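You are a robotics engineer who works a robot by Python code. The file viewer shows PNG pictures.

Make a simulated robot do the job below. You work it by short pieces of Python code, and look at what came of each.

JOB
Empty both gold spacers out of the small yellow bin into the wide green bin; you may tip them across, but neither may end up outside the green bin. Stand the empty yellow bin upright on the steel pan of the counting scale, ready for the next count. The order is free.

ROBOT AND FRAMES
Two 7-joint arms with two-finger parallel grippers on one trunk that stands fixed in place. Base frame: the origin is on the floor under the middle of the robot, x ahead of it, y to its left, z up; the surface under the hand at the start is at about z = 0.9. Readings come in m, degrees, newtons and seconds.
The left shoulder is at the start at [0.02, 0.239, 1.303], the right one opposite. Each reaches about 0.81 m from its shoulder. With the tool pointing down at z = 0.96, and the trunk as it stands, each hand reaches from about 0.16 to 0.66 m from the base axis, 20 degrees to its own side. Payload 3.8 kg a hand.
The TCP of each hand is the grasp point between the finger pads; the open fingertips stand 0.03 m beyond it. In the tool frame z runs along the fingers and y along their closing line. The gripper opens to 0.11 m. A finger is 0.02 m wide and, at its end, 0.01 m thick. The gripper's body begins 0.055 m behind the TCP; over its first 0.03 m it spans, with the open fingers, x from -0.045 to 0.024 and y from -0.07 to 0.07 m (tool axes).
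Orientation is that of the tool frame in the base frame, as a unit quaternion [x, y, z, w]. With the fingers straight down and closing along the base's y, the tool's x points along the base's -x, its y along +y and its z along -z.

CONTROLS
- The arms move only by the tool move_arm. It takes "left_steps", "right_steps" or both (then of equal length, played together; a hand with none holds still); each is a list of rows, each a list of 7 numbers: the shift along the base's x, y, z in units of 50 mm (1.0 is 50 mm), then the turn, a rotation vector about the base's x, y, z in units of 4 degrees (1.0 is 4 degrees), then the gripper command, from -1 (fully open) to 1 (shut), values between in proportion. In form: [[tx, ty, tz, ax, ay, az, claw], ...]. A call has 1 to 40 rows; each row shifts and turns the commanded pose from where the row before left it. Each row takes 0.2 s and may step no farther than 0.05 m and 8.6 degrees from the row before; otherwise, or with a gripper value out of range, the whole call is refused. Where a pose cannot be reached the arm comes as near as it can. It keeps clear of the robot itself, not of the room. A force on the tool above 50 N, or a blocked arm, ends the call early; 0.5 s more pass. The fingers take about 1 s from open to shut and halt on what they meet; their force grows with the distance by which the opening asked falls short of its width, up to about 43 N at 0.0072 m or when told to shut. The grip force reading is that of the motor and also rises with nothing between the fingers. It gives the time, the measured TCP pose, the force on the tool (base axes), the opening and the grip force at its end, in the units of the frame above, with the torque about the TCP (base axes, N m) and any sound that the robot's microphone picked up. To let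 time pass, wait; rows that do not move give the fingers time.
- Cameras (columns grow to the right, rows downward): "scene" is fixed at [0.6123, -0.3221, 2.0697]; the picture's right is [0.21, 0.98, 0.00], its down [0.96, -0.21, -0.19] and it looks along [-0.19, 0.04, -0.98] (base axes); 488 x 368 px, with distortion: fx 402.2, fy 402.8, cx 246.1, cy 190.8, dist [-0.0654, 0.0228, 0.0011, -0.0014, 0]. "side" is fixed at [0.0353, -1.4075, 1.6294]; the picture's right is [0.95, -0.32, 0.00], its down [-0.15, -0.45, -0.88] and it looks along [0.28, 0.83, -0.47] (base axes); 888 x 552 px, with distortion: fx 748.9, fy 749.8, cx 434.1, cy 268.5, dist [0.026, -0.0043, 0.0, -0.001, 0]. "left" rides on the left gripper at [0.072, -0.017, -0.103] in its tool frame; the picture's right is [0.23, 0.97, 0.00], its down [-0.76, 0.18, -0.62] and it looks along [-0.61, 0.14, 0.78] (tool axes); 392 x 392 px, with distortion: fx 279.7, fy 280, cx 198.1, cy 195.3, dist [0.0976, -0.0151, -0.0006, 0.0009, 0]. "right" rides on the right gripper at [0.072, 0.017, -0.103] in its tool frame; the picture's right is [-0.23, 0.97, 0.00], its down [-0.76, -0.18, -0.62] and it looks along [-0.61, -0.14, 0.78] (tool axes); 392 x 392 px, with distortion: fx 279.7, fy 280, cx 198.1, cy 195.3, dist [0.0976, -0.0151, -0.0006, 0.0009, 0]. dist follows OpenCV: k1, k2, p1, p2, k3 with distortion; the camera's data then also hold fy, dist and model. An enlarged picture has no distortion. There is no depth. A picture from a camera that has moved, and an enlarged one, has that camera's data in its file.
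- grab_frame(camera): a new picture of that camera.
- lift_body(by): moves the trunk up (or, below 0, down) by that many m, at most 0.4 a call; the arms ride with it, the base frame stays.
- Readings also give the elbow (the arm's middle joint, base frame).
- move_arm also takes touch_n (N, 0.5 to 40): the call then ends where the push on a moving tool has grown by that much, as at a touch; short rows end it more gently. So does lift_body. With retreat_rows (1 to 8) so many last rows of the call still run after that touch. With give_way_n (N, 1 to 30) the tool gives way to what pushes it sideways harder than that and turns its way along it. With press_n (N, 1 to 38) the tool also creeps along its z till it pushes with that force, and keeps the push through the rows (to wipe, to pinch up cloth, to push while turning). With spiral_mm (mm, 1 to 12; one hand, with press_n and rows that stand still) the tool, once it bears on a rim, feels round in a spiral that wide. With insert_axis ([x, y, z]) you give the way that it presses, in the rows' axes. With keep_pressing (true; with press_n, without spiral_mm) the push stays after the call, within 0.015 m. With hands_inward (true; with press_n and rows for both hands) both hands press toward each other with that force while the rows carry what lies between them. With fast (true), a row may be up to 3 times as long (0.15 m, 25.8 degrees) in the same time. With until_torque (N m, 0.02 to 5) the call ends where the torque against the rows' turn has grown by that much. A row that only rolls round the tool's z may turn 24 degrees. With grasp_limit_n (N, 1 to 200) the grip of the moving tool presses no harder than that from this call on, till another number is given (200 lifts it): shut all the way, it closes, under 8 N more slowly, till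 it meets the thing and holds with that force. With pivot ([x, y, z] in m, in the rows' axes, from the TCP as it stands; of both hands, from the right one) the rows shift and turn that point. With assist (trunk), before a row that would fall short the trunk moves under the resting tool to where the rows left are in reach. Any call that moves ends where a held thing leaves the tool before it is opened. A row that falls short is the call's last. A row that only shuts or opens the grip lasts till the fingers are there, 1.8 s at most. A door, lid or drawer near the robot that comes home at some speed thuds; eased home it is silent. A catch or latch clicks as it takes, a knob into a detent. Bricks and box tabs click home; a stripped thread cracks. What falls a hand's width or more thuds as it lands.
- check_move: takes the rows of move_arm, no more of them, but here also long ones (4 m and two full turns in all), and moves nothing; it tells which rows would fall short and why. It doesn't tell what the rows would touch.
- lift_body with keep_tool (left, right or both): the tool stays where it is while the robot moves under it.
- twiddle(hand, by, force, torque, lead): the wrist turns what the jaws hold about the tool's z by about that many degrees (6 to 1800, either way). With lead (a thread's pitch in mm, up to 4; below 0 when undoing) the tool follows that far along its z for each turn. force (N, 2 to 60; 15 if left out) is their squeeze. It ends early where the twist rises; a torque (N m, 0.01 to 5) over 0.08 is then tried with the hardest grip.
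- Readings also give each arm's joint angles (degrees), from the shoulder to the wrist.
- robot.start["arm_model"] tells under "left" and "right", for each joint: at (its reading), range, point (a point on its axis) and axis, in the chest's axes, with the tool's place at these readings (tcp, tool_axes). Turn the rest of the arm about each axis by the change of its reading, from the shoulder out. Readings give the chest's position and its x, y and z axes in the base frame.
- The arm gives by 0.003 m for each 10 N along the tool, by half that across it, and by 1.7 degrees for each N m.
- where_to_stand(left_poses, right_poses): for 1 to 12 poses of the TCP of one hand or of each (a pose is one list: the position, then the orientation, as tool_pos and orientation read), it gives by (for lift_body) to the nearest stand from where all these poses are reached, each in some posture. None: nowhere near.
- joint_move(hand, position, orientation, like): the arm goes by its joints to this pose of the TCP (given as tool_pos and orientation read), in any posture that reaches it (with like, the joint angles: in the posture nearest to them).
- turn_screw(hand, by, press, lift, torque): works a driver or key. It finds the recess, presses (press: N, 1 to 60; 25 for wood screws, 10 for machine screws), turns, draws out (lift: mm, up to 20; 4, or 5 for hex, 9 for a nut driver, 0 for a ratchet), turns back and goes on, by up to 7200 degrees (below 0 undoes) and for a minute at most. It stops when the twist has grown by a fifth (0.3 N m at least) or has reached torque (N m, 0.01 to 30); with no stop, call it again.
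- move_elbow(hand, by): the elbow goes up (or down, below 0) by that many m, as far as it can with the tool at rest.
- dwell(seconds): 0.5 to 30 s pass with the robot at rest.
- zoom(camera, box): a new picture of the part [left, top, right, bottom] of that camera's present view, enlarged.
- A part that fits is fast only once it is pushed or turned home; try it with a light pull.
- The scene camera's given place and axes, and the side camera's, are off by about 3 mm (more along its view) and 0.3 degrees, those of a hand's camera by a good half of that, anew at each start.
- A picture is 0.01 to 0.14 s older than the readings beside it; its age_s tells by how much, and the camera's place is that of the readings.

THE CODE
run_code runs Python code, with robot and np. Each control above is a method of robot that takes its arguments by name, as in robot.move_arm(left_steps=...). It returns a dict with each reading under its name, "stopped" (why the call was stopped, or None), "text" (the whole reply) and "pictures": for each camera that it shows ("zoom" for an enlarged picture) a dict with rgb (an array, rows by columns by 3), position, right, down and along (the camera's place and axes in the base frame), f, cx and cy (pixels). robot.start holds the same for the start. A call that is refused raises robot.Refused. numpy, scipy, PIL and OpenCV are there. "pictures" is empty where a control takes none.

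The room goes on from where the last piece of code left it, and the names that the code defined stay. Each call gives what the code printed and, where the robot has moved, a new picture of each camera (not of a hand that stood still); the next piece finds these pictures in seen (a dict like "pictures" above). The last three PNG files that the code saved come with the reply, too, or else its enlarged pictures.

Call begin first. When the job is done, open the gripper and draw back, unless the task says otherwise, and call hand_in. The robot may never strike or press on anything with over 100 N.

Request:
begin()

```text
The code runs in /workdir/runs/start0.
time_s: 0.0
left_tool_pos: [0.4137, 0.082, 1.194]
left_orientation: [0.001, 1.0, 0.001, -0.001]
left_ft_force: [0.0, 0.4, 1.0]
left_ft_torque: [-0.01, 0.0, 0.0]
left_grip_width: 0.1099
left_finger_force: 0.0
left_joint angles: [88.0, 25.8, -73.1, 103.2, 92.0, -106.0, 77.4]
left_elbow: [0.3219, 0.353, 1.3]
right_tool_pos: [0.3817, -0.3019, 1.1878]
right_orientation: [0.001, 1.0, 0.001, 0.001]
right_ft_force: [-0.3, 0.3, 0.8]
right_ft_torque: [-0.04, 0.0, -0.02]
right_grip_width: 0.1099
right_finger_force: 0.0
right_joint angles: [77.2, 62.2, -60.4, 117.2, -87.0, 108.8, -125.9]
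right_elbow: [0.1912, -0.5125, 1.2776]
trunk travel left (down, up): [-0.4, 0.17]
chest position: [-0.0002, -0.0011, 1.3039]
chest axes: [[1.0, 0.0, 0.0], [0.0, 1.0, 0.0], [0.0, 0.0, 1.0]]
at 0 s; pictures: scene, right, left, side
```

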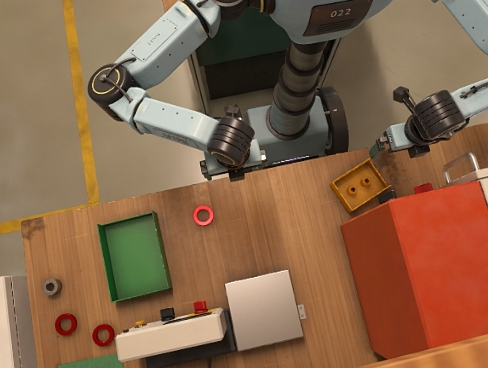

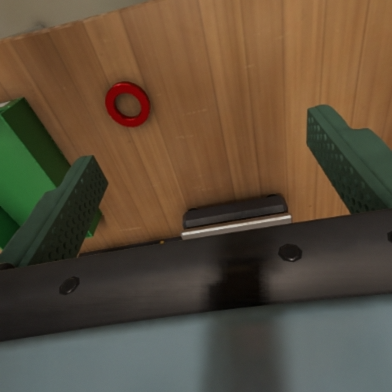

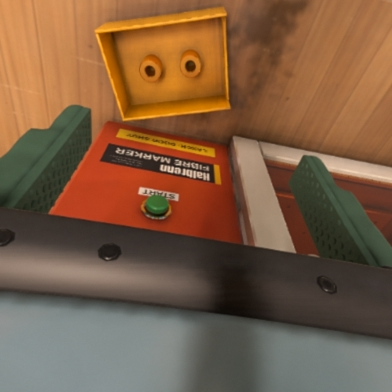

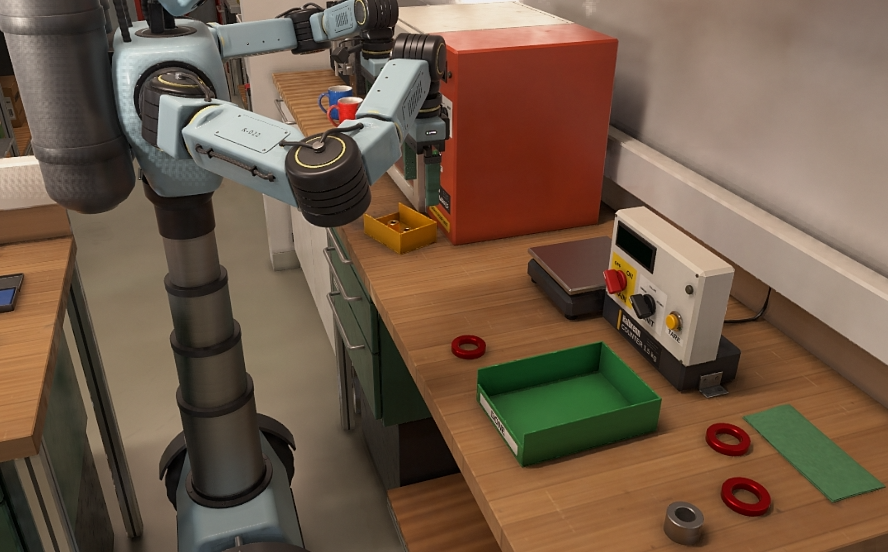

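```python
print(robot.start.keys())
print(robot.start['arm_model'])
for k,v in robot.start['pictures'].items():
    print(k,{a:b for a,b in v.items() if a!='rgb'})
from PIL import Image
def save(p,name):
    Image.fromarray(np.asarray(p['rgb']).astype(np.uint8)).save(name)
Z={}
Z['s_y']=robot.zoom(camera='scene',box=[315,140,415,230])['pictures']['zoom']
Z['d_y']=robot.zoom(camera='side',box=[345,175,475,275])['pictures']['zoom']
Z['l_y']=robot.zoom(camera='left',box=[80,0,240,160])['pictures']['zoom']
for k,v in Z.items():
    print(k,v['rgb'].shape,{a:b for a,b in v.items() if a!='rgb'})
```

```text
dict_keys(['stopped', 'text', 'time_s', 'left_tool_pos', 'left_orientation', 'left_ft_force', 'left_ft_torque', 'left_grip_width', 'left_finger_force', 'left_joint angles', 'left_elbow', 'right_tool_pos', 'right_orientation', 'right_ft_force', 'right_ft_torque', 'right_grip_width', 'right_finger_force', 'right_joint angles', 'right_elbow', 'trunk travel left (down, up)', 'chest position', 'chest axes', 'pictures', 'arm_model'])
{'left': {'at': [87.97, 25.85, -73.05, 103.24, 91.97, -106.02, 77.4], 'range': [[-66.0, 170.0], [-23.0, 147.0], [-147.0, 147.0], [2.0, 144.0], [-164.0, 164.0], [-115.0, 115.0], [-172.0, 172.0]], 'point': [[0.02, 0.1698, 0.0], [0.02, 0.2388, 0.0], [0.107, 0.281, -0.0031], [0.3226, 0.3539, -0.0021], [0.3714, 0.2713, 0.0252], [0.4138, 0.0815, 0.0811], [0.4138, 0.0815, 0.0261]], 'axis': [[0.0, -1.0, 0.0], [0.0354, 0.0, 0.9994], [-0.8994, -0.436, 0.0319], [0.0931, -0.2623, -0.9605], [-0.2098, 0.9378, -0.2765], [-0.9759, -0.2181, 0.0007], [0.0006, 0.0007, 1.0]], 'slides': [False, False, False, False, False, False, False], 'tcp': [0.4137, 0.0814, -0.1089], 'tool_axes': [[-1.0, 0.0001, 0.0006], [0.0001, 1.0, -0.0007], [-0.0006, -0.0007, -1.0]]}, 'right': {'at':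 [77.22, 62.16, -60.45, 117.17, -86.98, 108.79, -125.94], 'range': [[-66.0, 170.0], [-23.0, 147.0], [-147.0, 147.0], [2.0, 144.0], [-164.0, 164.0], [-115.0, 115.0], [-172.0, 172.0]], 'point': [[0.02, -0.1698, 0.0], [0.02, -0.2388, 0.0], [0.0641, -0.3243, -0.01], [0.1923, -0.5119, -0.0241], [0.2688, -0.4568, 0.0082], [0.3815, -0.3019, 0.0737], [0.3815, -0.3019, 0.0187]], 'axis': [[0.0, -1.0, 0.0], [-0.2213, 0.0, -0.9752], [0.4554, -0.8842, -0.1033], [-0.2328, -0.2303, 0.9449], [0.5566, 0.7652, 0.3236], [-0.8087, 0.5882, 0.0], [0.001, 0.0014, -1.0]], 'slides': [False, False, False, False, False, False, False], 'tcp': [0.3817, -0.3017, -0.1163], 'tool_axes': [[-1.0, 0.0016, -0.001], [0.0016, 1.0, 0.0014], [0.001, 0.0014, -1.0]]}}
scene {'position': array([ 0.6123, -0.3221,  2.0697]), 'right': array([0.2141, 0.9768, 0.    ]), 'down': array([ 0.9585, -0.2101, -0.1929]), 'along': array([-0.1885,  0.0413, -0.9812]), 'f': 402.2, 'cx': 246.1, 'cy': 190.8, 'fy': 402.8, 'dist': array([-0.0654,  0.0228,  0.0011, -0.0014,  0.    ]), 'model': 'radial', 'age_s': 0.046}
right {'position': array([ 0.3095, -0.2857,  1.2906]), 'right': array([2.294e-01, 9.733e-01, 6.000e-04]), 'down': array([ 0.7601, -0.1795,  0.6246]), 'along': array([ 0.608 , -0.1428, -0.781 ]), 'f': 279.7, 'cx': 198.1, 'cy': 195.3, 'fy': 280.0, 'dist': array([ 0.0976, -0.0151, -0.0006,  0.0009,  0.    ]), 'model': 'radial', 'age_s': 0.031}
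left {'position': array([0.3414, 0.0651, 1.298 ]), 'right': array([-2.259e-01,  9.742e-01,  2.000e-04]), 'down': array([0.762 , 0.1767, 0.6231]), 'along': array([ 0.6069,  0.1409, -0.7822]), 'f': 279.7, 'cx': 198.1, 'cy': 195.3, 'fy': 280.0, 'dist': array([ 0.0976, -0.0151, -0.0006,  0.0009,  0.    ]), 'model': 'radial', 'age_s': 0.053}
side {'position': array([ 0.0353, -1.4075,  1.6294]), 'right': array([ 0.9467, -0.3222,  0.    ]), 'down': array([-0.1523, -0.4476, -0.8812]), 'along': array([ 0.2839,  0.8342, -0.4728]), 'f': 748.9, 'cx': 434.1, 'cy': 268.5, 'fy': 749.8, 'dist': array([ 0.026 , -0.0043,  0.    , -0.001 ,  0.    ]), 'model': 'radial', 'age_s': 0.035}
s_y (372, 488, 3) {'position': array([ 0.6123, -0.3221,  2.0697]), 'right': array([0.2141, 0.9768, 0.    ]), 'down': array([ 0.9585, -0.2101, -0.1929]), 'along': array([-0.1885,  0.0413, -0.9812]), 'f': 1643.6, 'cx': -247.4, 'cy': 210.5, 'age_s': 0.046}
d_y (549, 888, 3) {'position': array([ 0.0353, -1.4075,  1.6294]), 'right': array([ 0.9467, -0.3222,  0.    ]), 'down': array([-0.1523, -0.4476, -0.8812]), 'along': array([ 0.2839,  0.8342, -0.4728]), 'f': 4119.6, 'cx': 576.3, 'cy': 513.5, 'age_s': 0.035}
l_y (392, 392, 3) {'position': array([0.3414, 0.0651, 1.298 ]), 'right': array([-2.259e-01,  9.742e-01,  2.000e-04]), 'down': array([0.762 , 0.1767, 0.6231]), 'along': array([ 0.6069,  0.1409, -0.7822]), 'f': 694.8, 'cx': 288.4, 'cy': 471.3, 'age_s': 0.053}
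at 0 s; pictures: 002_zoom.png, 003_zoom.png, 004_zoom.png
```

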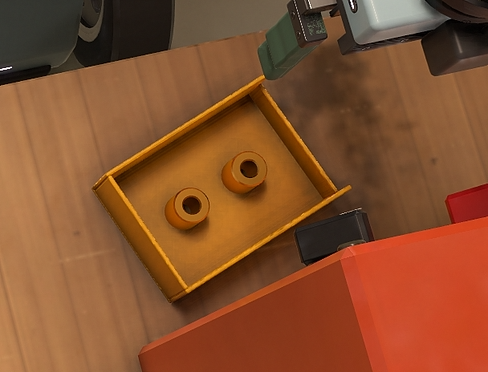

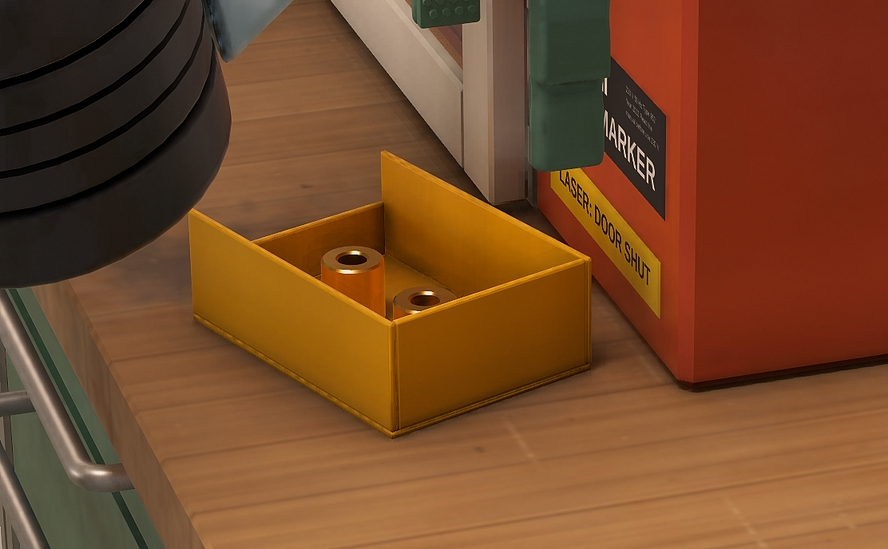

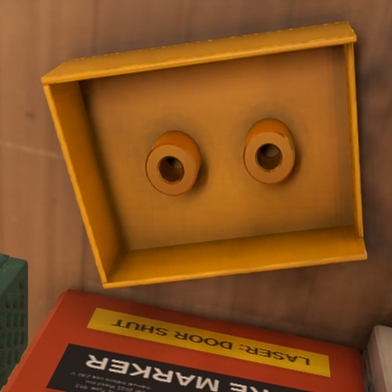

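```python
import cv2
from scipy.spatial.transform import Rotation as Rot
np.set_printoptions(precision=4,suppress=True)
def ray(p,uv):
    f=p['f'];fy=p.get('fy',f)
    if 'dist' in p and p['dist'] is not None:
        K=np.array([[f,0,p['cx']],[0,fy,p['cy']],[0,0,1]])
        x,y=cv2.undistortPoints(np.array([[uv]],float),K,np.array(p['dist'],float))[0,0]
    else:
        x=(uv[0]-p['cx'])/f;y=(uv[1]-p['cy'])/fy
    d=x*np.array(p['right'])+y*np.array(p['down'])+np.array(p['along'])
    return np.array(p['position'],float),d/np.linalg.norm(d)
def onz(p,uv,z):
    o,d=ray(p,uv);return o+d*(z-o[2])/d[2]
def tri(*obs):
    A=np.zeros((3,3));b=np.zeros(3);rs=[ray(p,uv) for p,uv in obs]
    for o,d in rs:
        M=np.eye(3)-np.outer(d,d);A+=M;b+=M@o
    x=np.linalg.solve(A,b)
    return x,[round(float(np.linalg.norm(np.cross(x-o,d))),4) for o,d in rs]
def proj(p,X):
    v=np.array(X)-np.array(p['position'])
    c=np.array([v@p['right'],v@p['down'],v@p['along']])
    f=p['f'];fy=p.get('fy',f)
    K=np.array([[f,0,p['cx']],[0,fy,p['cy']],[0,0,1]])
    d=np.array(p['dist'],float) if 'dist' in p else np.zeros(5)
    return cv2.projectPoints(c[None],np.zeros(3),np.zeros(3),K,d)[0][0,0]
for n,a,b,c in [('A',(107,173),(393,322),(43,80)),('B',(264,77),(191,209),(354,36)),('C',(351,187),(384,152),(365,257)),('D',(187,291),(590,259),(106,286))]:
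    print(n,tri((Z['s_y'],a),(Z['d_y'],b),(Z['l_y'],c)),tri((Z['d_y'],b),(Z['l_y'],c)))
print('sp1',tri((Z['s_y'],(190,204)),(Z['d_y'],(424,299)),(Z['l_y'],(171,169))))
print('sp2',tri((Z['s_y'],(248,168)),(Z['d_y'],(352,258)),(Z['l_y'],(269,156))))
Z['s_g']=robot.zoom(camera='scene',box=[80,195,240,325])['pictures']['zoom']
Z['d_g']=robot.zoom(camera='side',box=[440,320,690,480])['pictures']['zoom']
Z['s_s']=robot.zoom(camera='scene',box=[190,250,340,368])['pictures']['zoom']
```

```text
A (array([ 0.4249, -0.0287,  0.9454]), [0.0025, 0.0049, 0.0033]) (array([ 0.4257, -0.0302,  0.9445]), [0.0039, 0.0039])
B (array([0.3786, 0.101 , 0.9438]), [0.0009, 0.0039, 0.0047]) (array([0.3783, 0.1012, 0.9441]), [0.0043, 0.0043])
C (array([0.4708, 0.1366, 0.9425]), [0.0024, 0.0041, 0.0027]) (array([0.4717, 0.1357, 0.9417]), [0.0032, 0.0032])
D (array([0.5174, 0.0049, 0.9431]), [0.0025, 0.0041, 0.0025]) (array([0.5185, 0.0038, 0.9422]), [0.0031, 0.0031])
sp1 (array([0.4556, 0.0295, 0.9241]), [0.0019, 0.0041, 0.0027])
sp2 (array([0.4388, 0.077 , 0.9239]), [0.0016, 0.0044, 0.0034])
at 0 s; pictures: 005_zoom.png, 006_zoom.png, 007_zoom.png
```

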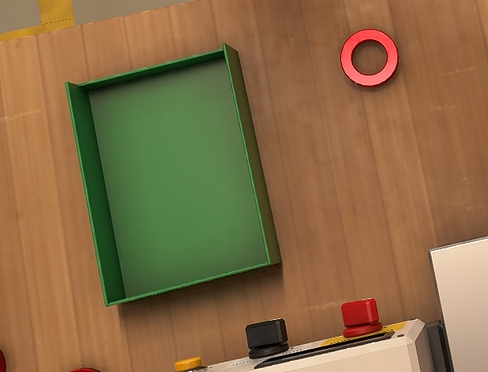

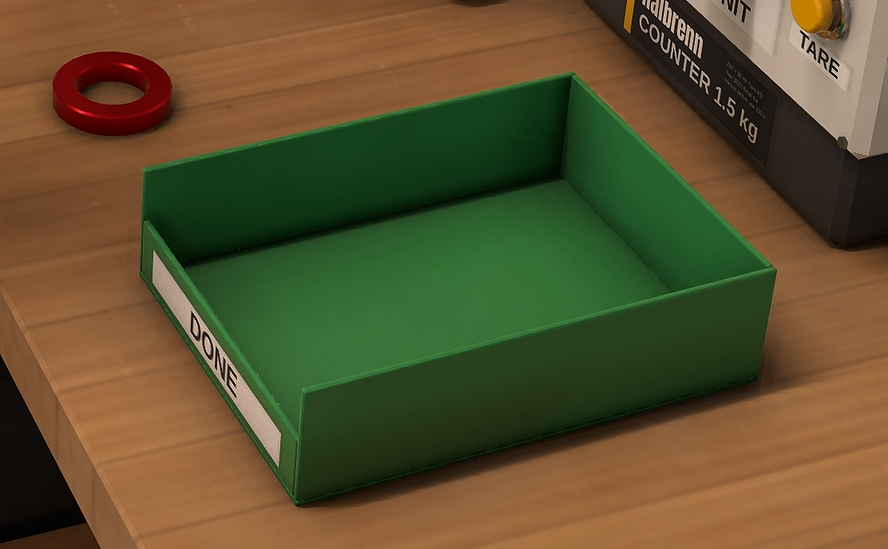

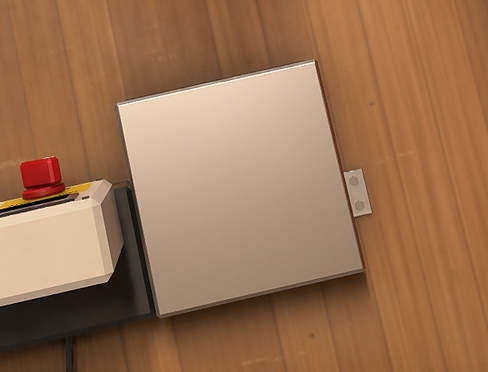

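```python
Z['d_s']=robot.zoom(camera='side',box=[490,185,770,400])['pictures']['zoom']
Z['d_m']=robot.zoom(camera='side',box=[300,0,640,270])['pictures']['zoom']
Z['s_m']=robot.zoom(camera='scene',box=[310,70,488,260])['pictures']['zoom']
```

```text
at 0 s; pictures: 008_zoom.png, 009_zoom.png, 010_zoom.png
```

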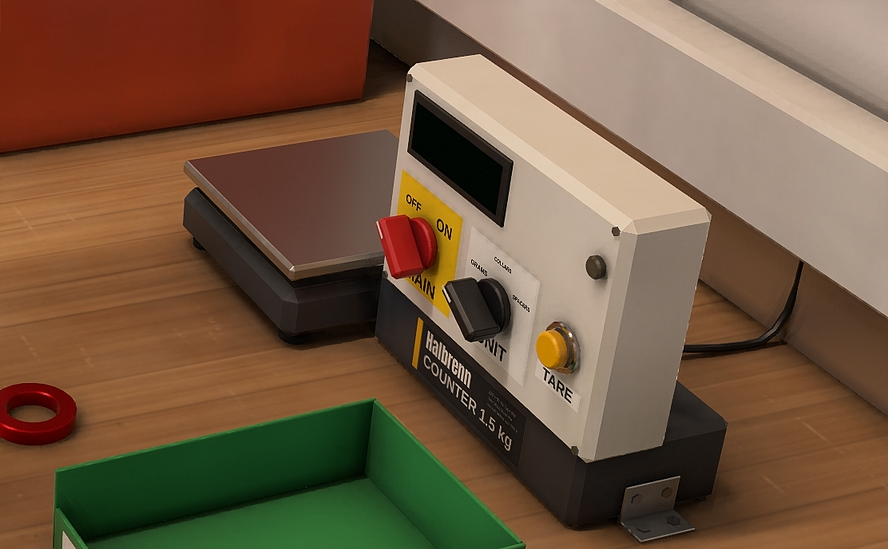

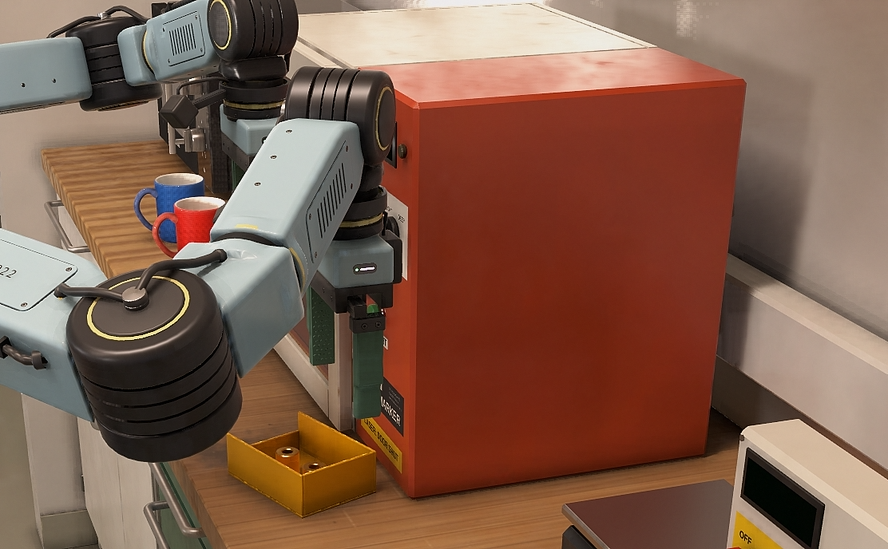

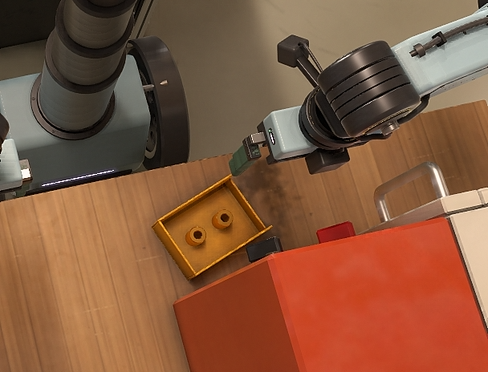

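```python
for n,a,b in [('g near-y',(67,82),(303,390)),('g near+y',(224,44),(145,170)),('g far+y',(268,263),(573,74)),('g far-y',(106,304),(775,269))]:
    print(n,tri((Z['s_g'],a),(Z['d_g'],b)))
print('g bottom far-y', onz(Z['d_g'],(759,380),0.9), 'near -y',onz(Z['d_g'],(297,504),0.9))
for n,a,b in [('p near-y',(118,105),(294,268)),('p near+y',(315,62),(186,161)),('p far+y',(362,269),(388,130))]:
    print(n,tri((Z['s_s'],a),(Z['d_s'],b)))
print('p far-y',onz(Z['s_s'],(160,316),0.955))
print('m bot',tri((Z['s_m'],(174,305)),(Z['d_m'],(410,497))))
print('m top',tri((Z['s_m'],(270,256)),(Z['d_m'],(416,103))))
print('disp top +y near',tri((Z['s_s'],(103,181)),(Z['d_s'],(416,63))))
print('red knob',tri((Z['s_s'],(40,160)),(Z['d_s'],(390,217))))
print('red ring',tri((Z['s_g'],(369,57)),(Z['d_g'],(112,80))))
print('yel bottom A',onz(Z['d_y'],(393,436),0.9),onz(Z['d_y'],(591,368),0.9),onz(Z['d_y'],(194,320),0.9))
print('low wall',tri((Z['d_y'],(383,202)),(Z['l_y'],(358,237))))
S0=robot.start['pictures']
print('disp -y top',onz(S0['scene'],(116,337),1.07),onz(S0['scene'],(222,311),1.07))
print('table edge',onz(S0['scene'],(100,204),0.9),onz(S0['scene'],(330,155),0.9))
```

```text
g near-y (array([ 0.402 , -0.7024,  0.9559]), [0.0011, 0.0011])
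g near+y (array([ 0.3979, -0.5455,  0.955 ]), [0.0013, 0.0013])
g far+y (array([ 0.615 , -0.5404,  0.9556]), [0.0014, 0.0014])
g far-y (array([ 0.6196, -0.697 ,  0.9563]), [0.0017, 0.0017])
g bottom far-y [ 0.6203 -0.7012  0.9   ] near -y [ 0.4023 -0.7062  0.9   ]
p near-y (array([ 0.6381, -0.3868,  0.9636]), [0.0023, 0.0023])
p near+y (array([ 0.6385, -0.2112,  0.9637]), [0.0016, 0.0016])
p far+y (array([ 0.8144, -0.2129,  0.9636]), [0.0021, 0.0021])
p far-y [ 0.8142 -0.387   0.955 ]
m bot (array([ 0.55  , -0.025 ,  0.8985]), [0.0006, 0.0006])
m top (array([ 0.5478, -0.026 ,  1.3154]), [0.003, 0.003])
disp top +y near (array([ 0.6934, -0.4045,  1.1187]), [0.0112, 0.0112])
red knob (array([ 0.6658, -0.4533,  1.033 ]), [0.0028, 0.0028])
red ring (array([ 0.4347, -0.4115,  0.9096]), [0.0017, 0.0017])
yel bottom A [ 0.4264 -0.0374  0.9   ] [ 0.5186 -0.0057  0.9   ] [0.3789 0.089  0.9   ]
low wall (array([0.4697, 0.1329, 0.9202]), [0.0035, 0.0035])
disp -y top [ 0.7012 -0.66    1.07  ] [ 0.6951 -0.3995  1.07  ]
table edge [ 0.3336 -0.7045  0.9   ] [ 0.3341 -0.0009  0.9   ]
at 0 s; pictures: none, as the robot has not moved
```

```python
R0=Rot.from_quat([0,1,0,0])
def ori(yaw,tilt): return Rot.from_euler('z',yaw,degrees=True)*Rot.from_euler('y',-tilt,degrees=True)*R0
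state=dict(robot.start)
grip={'left':-1.0,'right':-1.0}
def gcmd(w): return float(np.clip(1-2*w/0.11,-1,1))
def pose(h): return np.array(state[h+'_tool_pos']),Rot.from_quat(state[h+'_orientation'])
def mkrows(p0,r0,p1,r1,g,step=0.03,astep=5.0):
    dp=np.array(p1)-p0; rv=(r1*r0.inv()).as_rotvec(degrees=True)
    n=max(1,int(np.ceil(np.linalg.norm(dp)/step)),int(np.ceil(np.linalg.norm(rv)/astep)))
    return [list(map(float,dp/n/0.05))+list(map(float,rv/n/4))+[g] for _ in range(n)]
def path(h,wps,g=None,step=0.03,astep=5.0):
    p,r=pose(h);rows=[]
    g=grip[h] if g is None else g
    for p1,r1 in wps:
        r1=r if r1 is None else r1
        rows+=mkrows(p,r,p1,r1,g,step,astep);p,r=np.array(p1,float),r1
    return rows
def show(h):
    print({k:state.get(k) for k in ['time_s','stopped',h+'_tool_pos',h+'_orientation',h+'_ft_force',h+'_ft_torque',h+'_grip_width',h+'_finger_force',h+'_joint angles',h+'_elbow','chest position']})
def upd(r,h='right'):
    state.update(r);show(h)
    extra=[l for l in r['text'].split('\n') if not l.startswith(('left_','right_','time_s','chest','trunk travel'))]
    if extra: print('   ',extra)
    return r
def go(h,wps,g=None,step=0.03,astep=5.0,**kw):
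    rows=path(h,wps,g,step,astep)
    if g is not None: grip[h]=g
    return upd(robot.move_arm(**{h+'_steps':rows},**kw),h)
def chk(h,wps,step=0.03,astep=5.0):
    print(robot.check_move(**{h+'_steps':path(h,wps,None,step,astep)})['text'])
def P(p,r): return list(map(float,p))+list(map(float,r.as_quat()))
tests={'sp1':P([0.446,0.026,0.938],ori(20,20)),'sp2':P([0.43,0.074,0.938],ori(20,20)),
'green':P([0.49,-0.60,0.94],ori(-30,20)),'green2':P([0.49,-0.64,0.94],ori(-30,20)),'greenup':P([0.49,-0.64,1.05],ori(-30,20)),
'binpick':P([0.415,-0.003,0.95],ori(110,30)),'pan':P([0.69,-0.25,1.015],ori(0,30)),'panup':P([0.69,-0.25,1.06],ori(0,30))}
for k,v in tests.items(): print(k,robot.where_to_stand(right_poses=[v])['text'])
print(robot.where_to_stand(right_poses=list(tests.values()))['text'])
chk('left',[([0.33,0.15,1.21],None),([0.30,0.36,1.21],None)])
```

```text
sp1 by: 0.0
sp2 by: 0.0
green by: -0.2
green2 by: -0.2
greenup by: 0.0
binpick by: 0.0
pan by: -0.1
panup by: 0.0
by: 0.0
every row is in reach
at 0 s; pictures: scene, side
```

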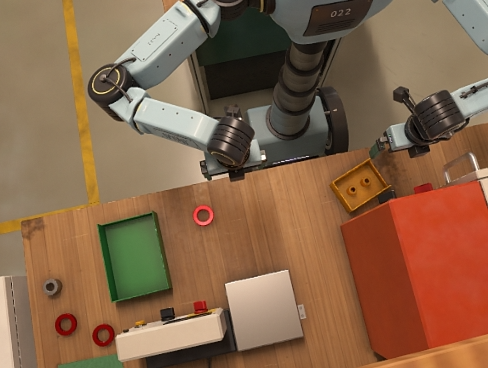

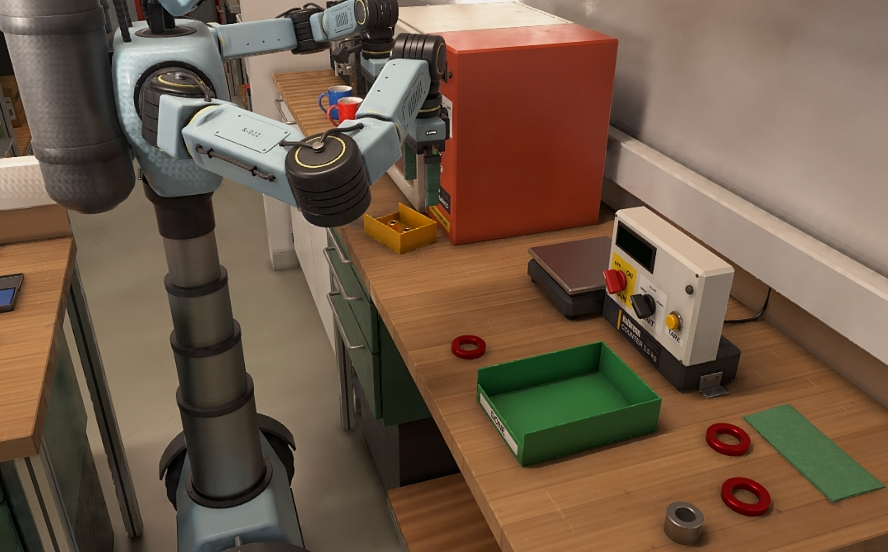

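```python
r=go('left',[([0.33,0.15,1.21],None),([0.29,0.36,1.23],None)])
```

```text
{'time_s': 2.9, 'stopped': None, 'left_tool_pos': [0.2914, 0.3587, 1.231], 'left_orientation': [0.001, 1.0, 0.0, -0.001], 'left_ft_force': [0.5, 0.7, 0.2], 'left_ft_torque': [0.01, -0.01, 0.01], 'left_grip_width': 0.1099, 'left_finger_force': 0.1, 'left_joint angles': [89.4, 82.7, -65.4, 129.7, 105.9, -108.2, 49.6], 'left_elbow': [0.0874, 0.556, 1.32], 'chest position': [-0.0005, -0.0007, 1.3077]}
    ["left joints allow a turn about the tool's z of: [220.0, -120.0]"]
at 3 s; pictures: scene, left, side
```

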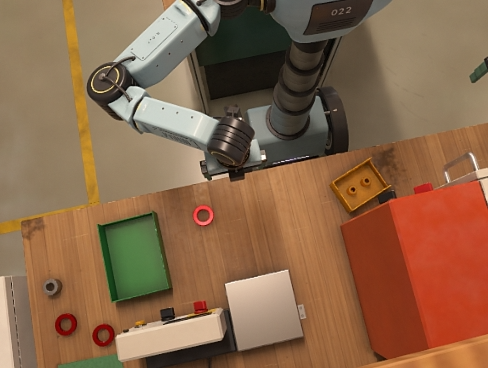

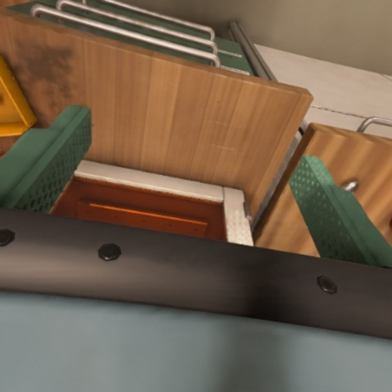

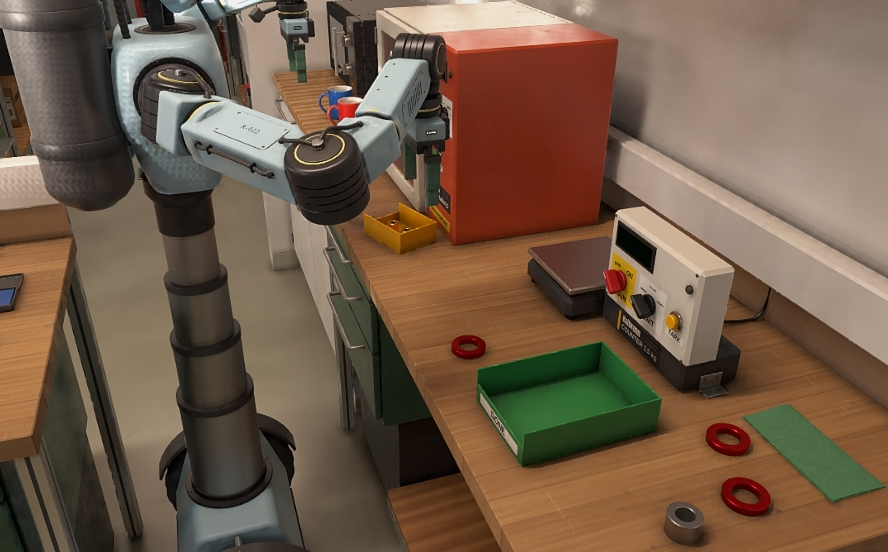

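```python
r=upd(robot.lift_body(by=-0.08))
Rp=ori(20,20)
wps=[([0.39,-0.10,1.10],Rp),([0.40,0.03,1.08],Rp)]
chk('right',wps)
r=go('right',wps)
```

```text
{'time_s': 4.4, 'stopped': None, 'right_tool_pos': [0.3817, -0.3013, 1.1079], 'right_orientation': [0.001, 1.0, 0.001, 0.001], 'right_ft_force': [0.5, -0.6, 0.4], 'right_ft_torque': [-0.03, 0.03, 0.01], 'right_grip_width': 0.1099, 'right_finger_force': 0.0, 'right_joint angles': [76.5, 62.3, -60.6, 117.3, -87.6, 108.2, -126.1], 'right_elbow': [0.1913, -0.5099, 1.2034], 'chest position': [-0.0002, 0.0002, 1.2288]}
every row is in reach
{'time_s': 7.3, 'stopped': None, 'right_tool_pos': [0.401, 0.0301, 1.0809], 'right_orientation': [-0.169, 0.97, 0.03, 0.17], 'right_ft_force': [-0.9, -0.6, -0.6], 'right_ft_torque': [0.02, 0.0, -0.03], 'right_grip_width': 0.1099, 'right_finger_force': 0.1, 'right_joint angles': [82.0, 13.0, -76.7, 109.8, -113.0, 97.8, -107.9], 'right_elbow': [0.3392, -0.2813, 1.195], 'chest position': [0.0007, 0.0006, 1.2314]}
    ["right joints allow a turn about the tool's z of: [290.0, -70.0]"]
at 7 s; pictures: scene, right, left, side
```

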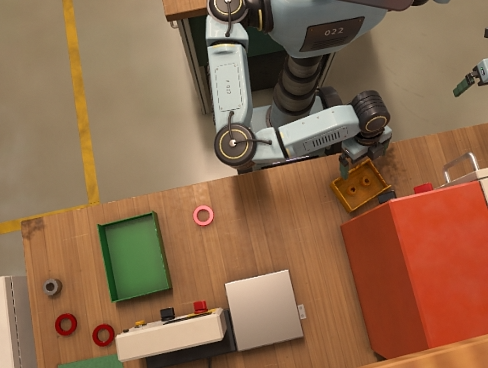

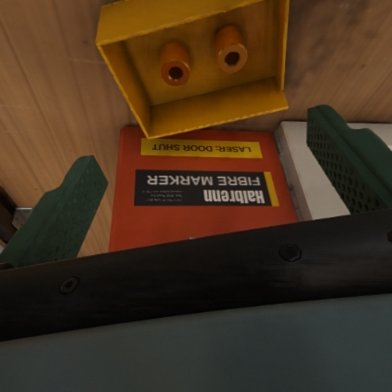

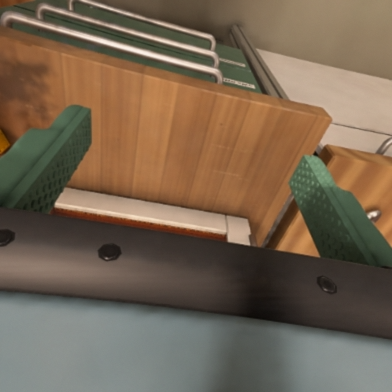

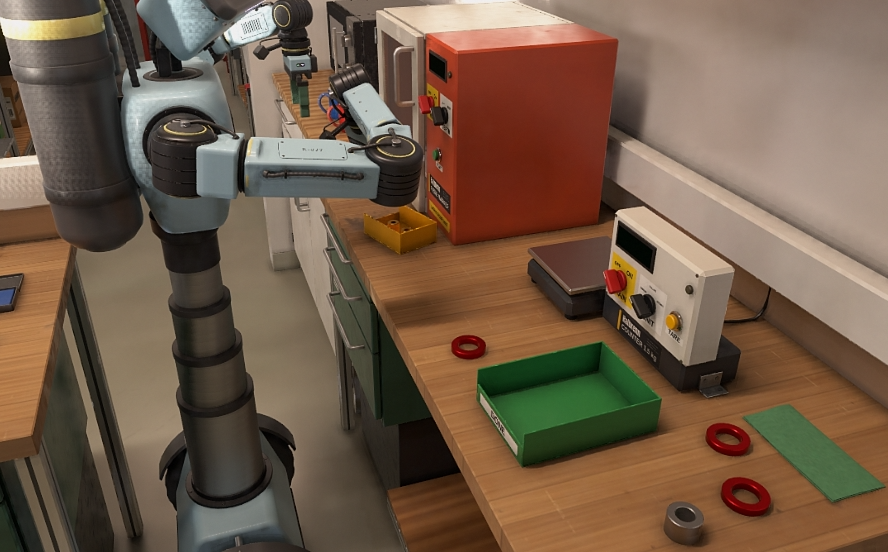

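```python
Z['r1']=robot.zoom(camera='right',box=[90,0,300,150])['pictures']['zoom']
Z['r1b']=robot.zoom(camera='right',box=[150,10,260,100])['pictures']['zoom']
Z['d_m2']=robot.zoom(camera='side',box=[340,60,520,260])['pictures']['zoom']
```

```text
at 7 s; pictures: 028_zoom.png, 029_zoom.png, 030_zoom.png
```

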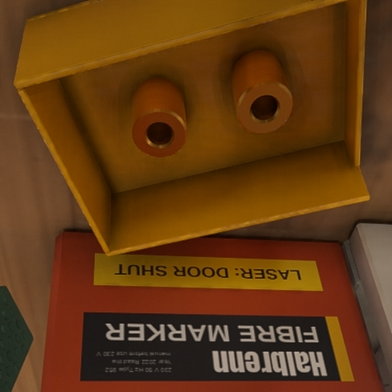

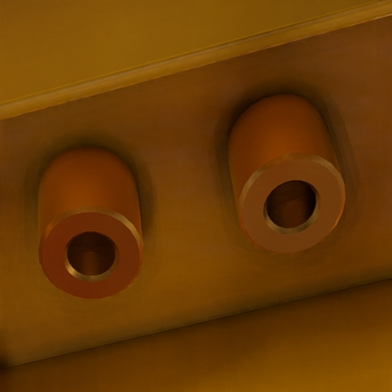

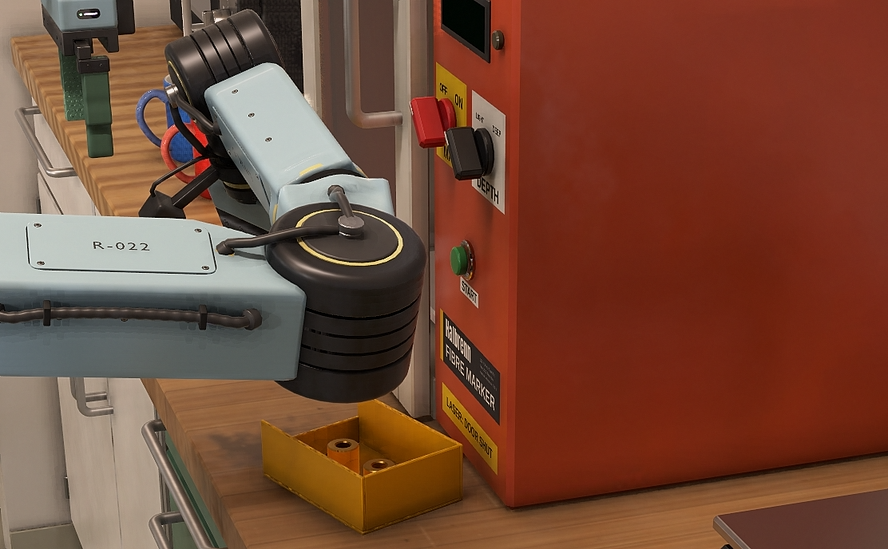

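```python
for n,a,l,s,d in [('sp1',(91,255),(171,169),(190,204),(424,299)),('sp2',(291,204),(269,156),(248,168),(352,258))]:
    print(n,tri((Z['r1b'],a),(Z['l_y'],l)),tri((Z['r1b'],a),(Z['s_y'],s)),tri((Z['r1b'],a),(Z['d_y'],d)),onz(Z['r1b'],a,0.928))
print('dia',np.linalg.norm(onz(Z['r1b'],(39,255),0.928)-onz(Z['r1b'],(143,255),0.928)))
for n,a,l in [('A',(15,84),(43,80)),('C',(369,196),(365,257)),('D',(108,254),(106,286))]:
    print(n,tri((Z['r1'],a),(Z['l_y'],l)),onz(Z['r1'],a,0.948))
print('black knob',tri((Z['d_m2'],(448,130)),(Z['s_m'],(249,243))))
print('red knob',tri((Z['d_m2'],(413,99)),(Z['s_m'],(335,226))))
print('start',tri((Z['d_m2'],(457,260)),(S0['left'],(156,205))))
```

```text
sp1 (array([0.4506, 0.0294, 0.9324]), [0.0009, 0.0009]) (array([0.4546, 0.0293, 0.9277]), [0.0004, 0.0004]) (array([0.4588, 0.0294, 0.9232]), [0.0011, 0.0011]) [0.4542 0.0289 0.928 ]
sp2 (array([0.434 , 0.0758, 0.9316]), [0.001, 0.001]) (array([0.4381, 0.077 , 0.9262]), [0.0005, 0.0005]) (array([0.4423, 0.078 , 0.9223]), [0.0017, 0.0017]) [0.4369 0.076  0.928 ]
dia 0.02577472568144716
A (array([ 0.4203, -0.0282,  0.9517]), [0.0008, 0.0008]) [ 0.4228 -0.0298  0.948 ]
C (array([0.4658, 0.1341, 0.9494]), [0.0004, 0.0004]) [0.4673 0.1346 0.948 ]
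D (array([0.5109, 0.005 , 0.9515]), [0.001, 0.001]) [0.515  0.0039 0.948 ]
black knob (array([0.5124, 0.0033, 1.1986]), [0.0025, 0.0025])
red knob (array([0.5162, 0.107 , 1.195 ]), [0.0002, 0.0002])
start (array([0.5377, 0.0653, 1.0749]), [0.0005, 0.0005])
at 7 s; pictures: none, as the robot has not moved
```

```python
ax=Rp.apply([0,0,1])
def gp(xy,R=Rp): 
    a=R.apply([0,0,1]); return np.array([xy[0],xy[1],0.920])-0.0202*a
g1=gp([0.454,0.029]); print(g1)
r=go('right',[(g1+[-0.01,0,0.09],Rp)],g=gcmd(0.042),step=0.015)
r=go('right',[(g1+[0,0,0.045],Rp)],step=0.012)
Z['r2']=robot.zoom(camera='right',box=[100,20,320,240])['pictures']['zoom']
```

```text
[0.4475 0.0266 0.939 ]
{'time_s': 8.8, 'stopped': None, 'right_tool_pos': [0.4372, 0.0267, 1.0288], 'right_orientation': [-0.174, 0.969, 0.031, 0.17], 'right_ft_force': [1.0, 0.9, -0.1], 'right_ft_torque': [0.01, -0.01, 0.05], 'right_grip_width': 0.0418, 'right_finger_force': 0.0, 'right_joint angles': [78.1, 14.2, -81.0, 103.2, -118.2, 90.3, -114.4], 'right_elbow': [0.3367, -0.2862, 1.1707], 'chest position': [0.0007, 0.0007, 1.2314]}
    ["right joints allow a turn about the tool's z of: [310.0, -60.0]"]
{'time_s': 10.0, 'stopped': None, 'right_tool_pos': [0.4468, 0.0266, 0.9828], 'right_orientation': [-0.171, 0.97, 0.029, 0.173], 'right_ft_force': [-0.2, 0.4, -0.4], 'right_ft_torque': [0.02, -0.01, -0.02], 'right_grip_width': 0.0418, 'right_finger_force': 0.0, 'right_joint angles': [74.5, 14.1, -84.8, 100.0, -123.0, 85.4, -115.1], 'right_elbow': [0.3269, -0.2899, 1.1479], 'chest position': [0.0007, 0.0007, 1.2314]}
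    ["right joints allow a turn about the tool's z of: [320.0, -60.0]"]
at 10 s; pictures: scene, right, side, 033_zoom.png
```

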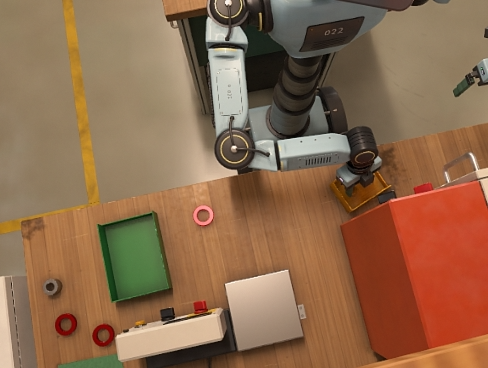

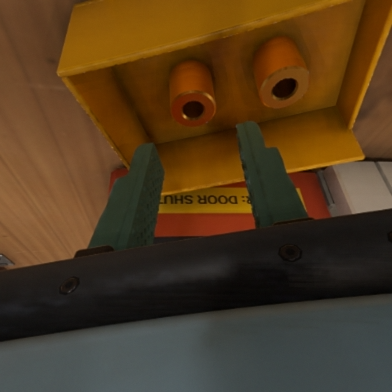

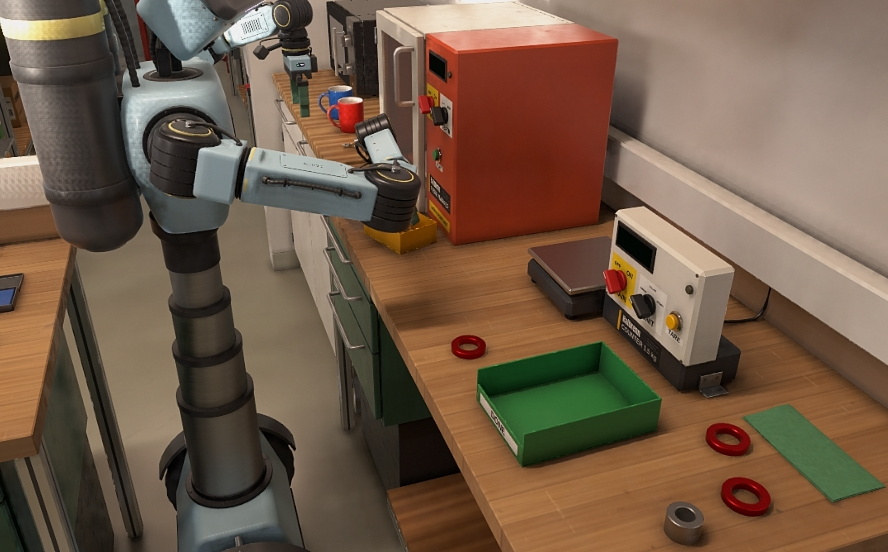

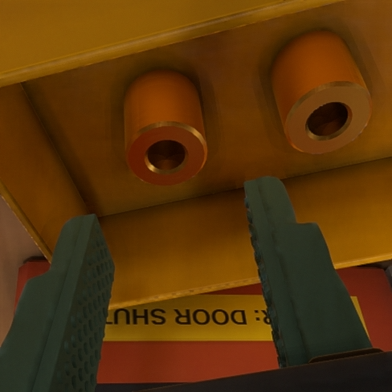

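```python
p,R=pose('right')
for n,a,b in [('sp1',(166,153),(91,255)),('sp2',(328,119),(291,204))]:
    X=onz(Z['r2'],a,0.928)
    print(n,X,R.inv().apply(X-p),tri((Z['r2'],a),(Z['r1b'],b)))
def on_tool_x(pic,uv,x,h='right'):
    p,R=pose(h);o,d=ray(pic,uv);o=R.inv().apply(o-p);d=R.inv().apply(d)
    return o+d*(x-o[0])/d[0]
for uv in [(246,181),(279,177),(296,223),(318,224),(345,290),(367,350),(95,215),(66,222),(50,262),(32,276)]:
    print(uv,on_tool_x(Z['r2'],uv,0.01))
```

```text
sp1 [0.4515 0.0297 0.928 ] [0.0138 0.0015 0.0533] (array([0.4594, 0.0304, 0.9195]), [0.0009, 0.0009])
sp2 [0.4352 0.0773 0.928 ] [0.0128 0.0518 0.0535] (array([0.4339, 0.0754, 0.9313]), [0.0009, 0.0009])
(246, 181) [0.01   0.0238 0.0296]
(279, 177) [0.01   0.0326 0.0277]
(296, 223) [0.01   0.0325 0.0023]
(318, 224) [0.01   0.0371 0.    ]
(345, 290) [ 0.01    0.0367 -0.0251]
(367, 350) [ 0.01    0.036  -0.0415]
(95, 215) [ 0.01   -0.0201  0.0286]
(66, 222) [ 0.01   -0.0289  0.0281]
(50, 262) [ 0.01   -0.0296  0.0074]
(32, 276) [ 0.01   -0.0333  0.0023]
at 10 s; pictures: none, as the robot has not moved
```

```python
g1=gp([0.453,0.029])
r=go('right',[(g1,Rp)],step=0.008,touch_n=5)
def setgrip(h,g,n=1,**kw):
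    grip[h]=g
    return upd(robot.move_arm(**{h+'_steps':[[0,0,0,0,0,0,g]]*n},**kw),h)
if r['stopped'] is None:
    r=setgrip('right',1.0,3,grasp_limit_n=20)
```

```text
{'time_s': 12.2, 'stopped': None, 'right_tool_pos': [0.4478, 0.0252, 0.9383], 'right_orientation': [-0.17, 0.97, 0.029, 0.169], 'right_ft_force': [0.2, 0.8, -0.2], 'right_ft_torque': [0.02, -0.01, -0.04], 'right_grip_width': 0.0418, 'right_finger_force': 0.1, 'right_joint angles': [70.8, 14.0, -87.1, 97.5, -126.5, 81.7, -115.8], 'right_elbow': [0.323, -0.286, 1.1222], 'chest position': [-0.0009, -0.0001, 1.2262]}
    ["right joints allow a turn about the tool's z of: [320.0, -70.0]"]
{'time_s': 13.8, 'stopped': None, 'right_tool_pos': [0.4479, 0.025, 0.9381], 'right_orientation': [-0.17, 0.97, 0.029, 0.169], 'right_ft_force': [0.8, -0.6, 1.1], 'right_ft_torque': [-0.02, 0.02, -0.01], 'right_grip_width': 0.0244, 'right_finger_force': 20.6, 'right_joint angles': [70.7, 14.0, -87.1, 97.5, -126.5, 81.7, -115.8], 'right_elbow': [0.323, -0.286, 1.1222], 'chest position': [-0.0009, -0.0001, 1.2262]}
    ["right joints allow a turn about the tool's z of: [320.0, -70.0]"]
at 14 s; pictures: scene, right, side
```

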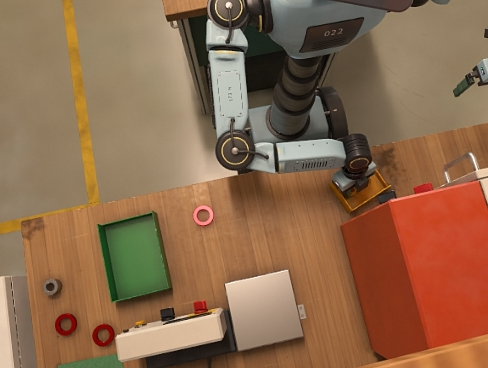

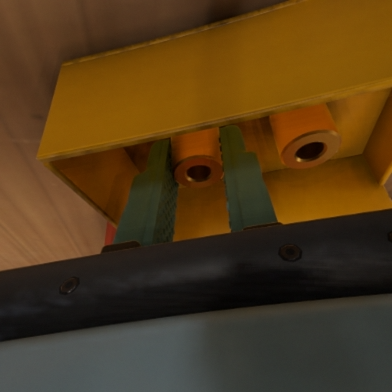

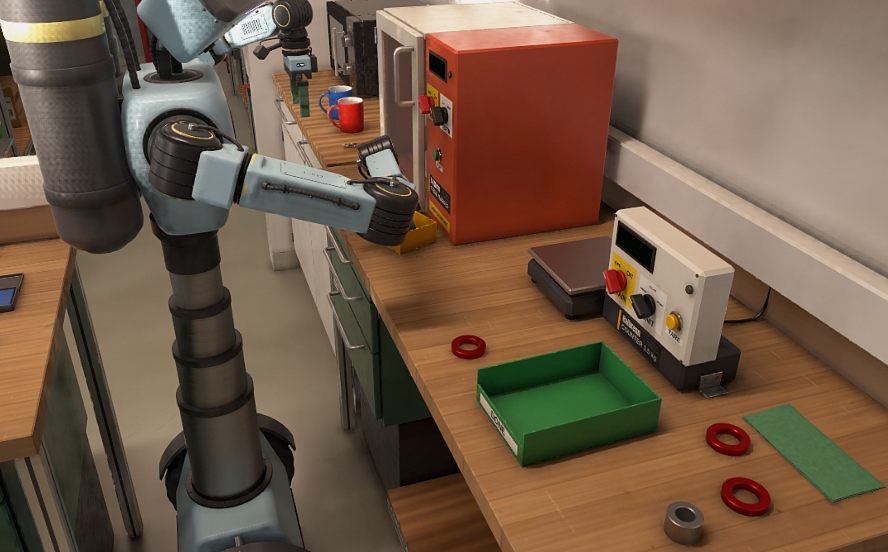

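```python
r=go('right',[(g1+[0,0,0.07],Rp),([0.43,0.0,1.04],Rp)],step=0.015)
Rg=ori(-30,20)
d1=gp([0.50,-0.65],Rg); d2=gp([0.50,-0.595],Rg)
chk('right',[([0.43,-0.30,1.04],ori(0,20)),(d1+[0,0,0.09],Rg),(d1,Rg)],step=0.05,astep=8)
```

```text
{'time_s': 15.8, 'stopped': None, 'right_tool_pos': [0.4287, -0.0002, 1.0395], 'right_orientation': [-0.17, 0.97, 0.033, 0.171], 'right_ft_force': [0.3, -0.2, 0.3], 'right_ft_torque': [0.0, 0.02, -0.02], 'right_grip_width': 0.0244, 'right_finger_force': 21.2, 'right_joint angles': [78.9, 18.9, -79.4, 108.9, -116.3, 91.8, -113.4], 'right_elbow': [0.3317, -0.3173, 1.1715], 'chest position': [0.0005, -0.0006, 1.2265]}
    ["right joints allow a turn about the tool's z of: [300.0, -60.0]"]
every row is in reach
at 16 s; pictures: scene, right, side
```

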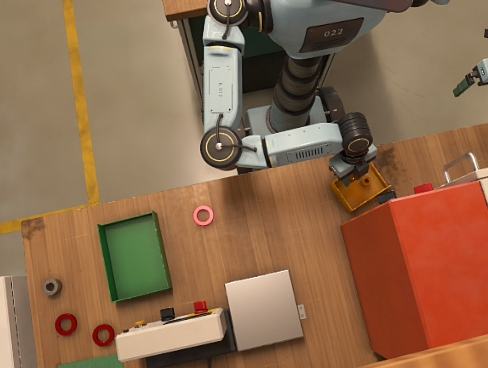

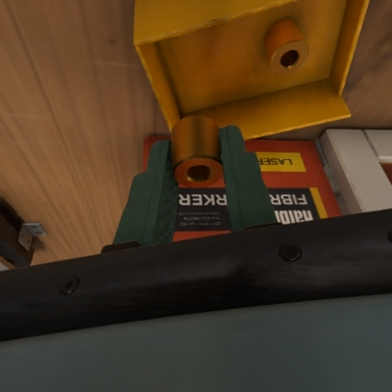

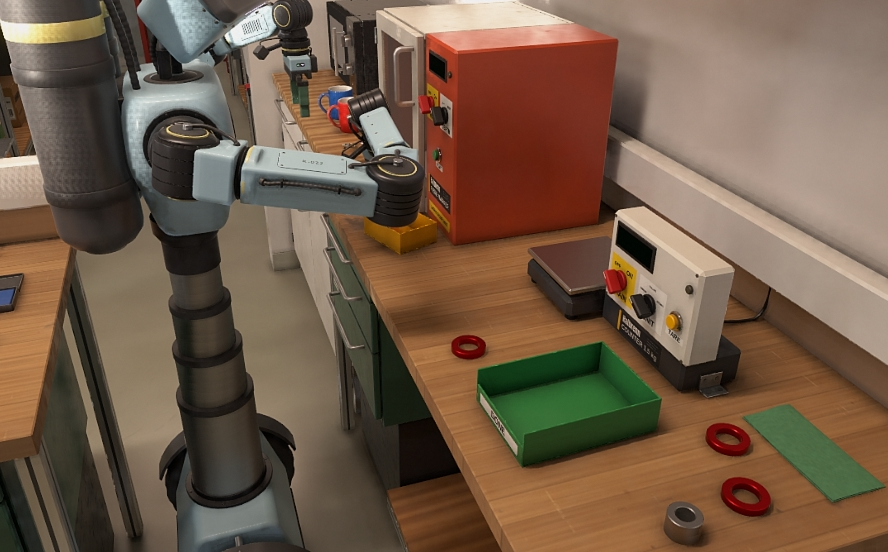

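```python
d1=gp([0.52,-0.635],Rg); d2=gp([0.47,-0.607],Rg)
chk('right',[([0.43,-0.30,1.04],ori(0,20)),(d1+[0,0,0.08],Rg),(d1,Rg)],step=0.05,astep=8)
r=go('right',[([0.43,-0.30,1.04],ori(0,20)),(d1+[0,0,0.08],Rg)],step=0.025)
```

```text
every row is in reach
{'time_s': 21.5, 'stopped': None, 'right_tool_pos': [0.5146, -0.6328, 1.0194], 'right_orientation': [0.253, 0.951, -0.047, 0.17], 'right_ft_force': [-0.2, -0.5, -0.5], 'right_ft_torque': [-0.02, 0.0, -0.05], 'right_grip_width': 0.0244, 'right_finger_force': 20.9, 'right_joint angles': [75.0, 67.4, -71.8, 59.9, -105.0, 72.0, -157.5], 'right_elbow': [0.1677, -0.5287, 1.1964], 'chest position': [0.0004, -0.0006, 1.2268]}
    ["right joints allow a turn about the tool's z of: [330.0, -10.0]"]
at 21 s; pictures: scene, right, side
```

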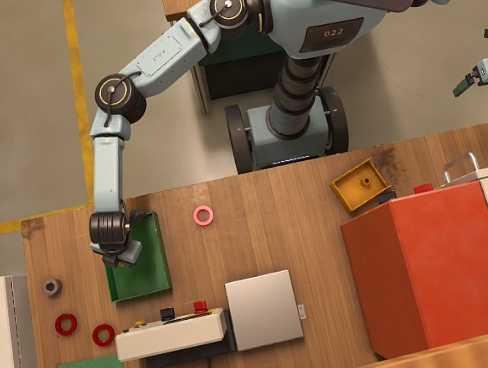

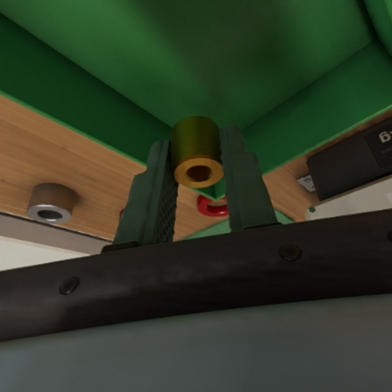

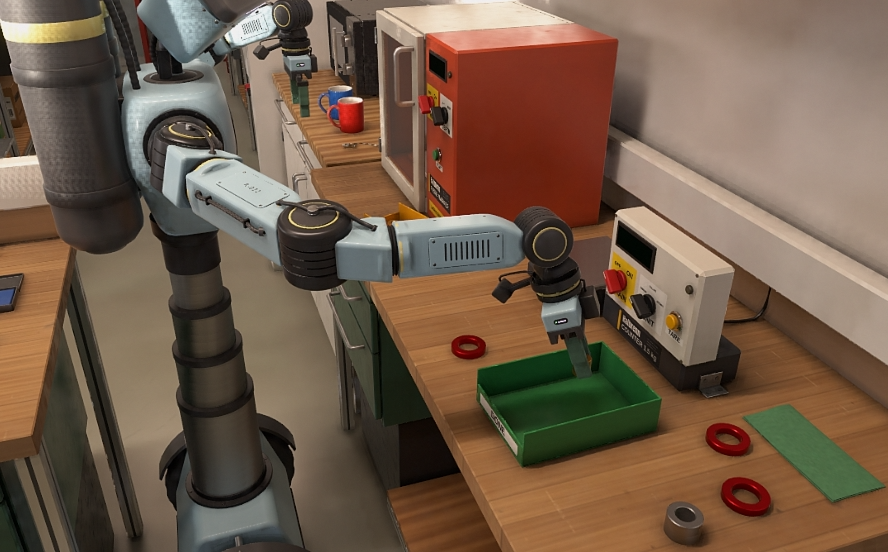

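```python
r=go('right',[(d1+[0,0,0.018],Rg)],step=0.015)
r=go('right',[(d1+[0,0,-0.004],Rg)],step=0.002,touch_n=3)
```

```text
{'time_s': 22.9, 'stopped': None, 'right_tool_pos': [0.5136, -0.6291, 0.9572], 'right_orientation': [0.253, 0.952, -0.043, 0.165], 'right_ft_force': [0.0, -0.1, -0.3], 'right_ft_torque': [-0.02, -0.04, 0.01], 'right_grip_width': 0.0244, 'right_finger_force': 20.5, 'right_joint angles': [68.2, 65.4, -72.8, 57.0, -103.4, 64.4, -157.5], 'right_elbow': [0.1733, -0.5207, 1.1736], 'chest position': [0.0004, -0.0006, 1.2268]}
    ["right joints allow a turn about the tool's z of: [330.0, -10.0]"]
{'time_s': 25.8, 'stopped': "stopped in row 12 (right hand): the force on the tool changed by as much as was asked; the commanded pose now lies on the row's line, as far along as the tool got", 'right_tool_pos': [0.5127, -0.6323, 0.9384], 'right_orientation': [0.257, 0.95, -0.044, 0.169], 'right_ft_force': [0.1, 0.0, -0.2], 'right_ft_torque': [-0.01, 0.03, 0.0], 'right_grip_width': 0.0244, 'right_finger_force': 21.2, 'right_joint angles': [66.1, 64.8, -73.0, 55.6, -103.2, 61.5, -157.3], 'right_elbow': [0.1735, -0.5179, 1.1668], 'chest position': [0.0003, -0.0005, 1.2267]}
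    ["right joints allow a turn about the tool's z of: [330.0, -10.0]", "stopped in row 12 (right hand): the force on the tool changed by as much as was asked; the commanded pose now lies on the row's line, as far along as the tool got"]
at 26 s; pictures: scene, right, side
```

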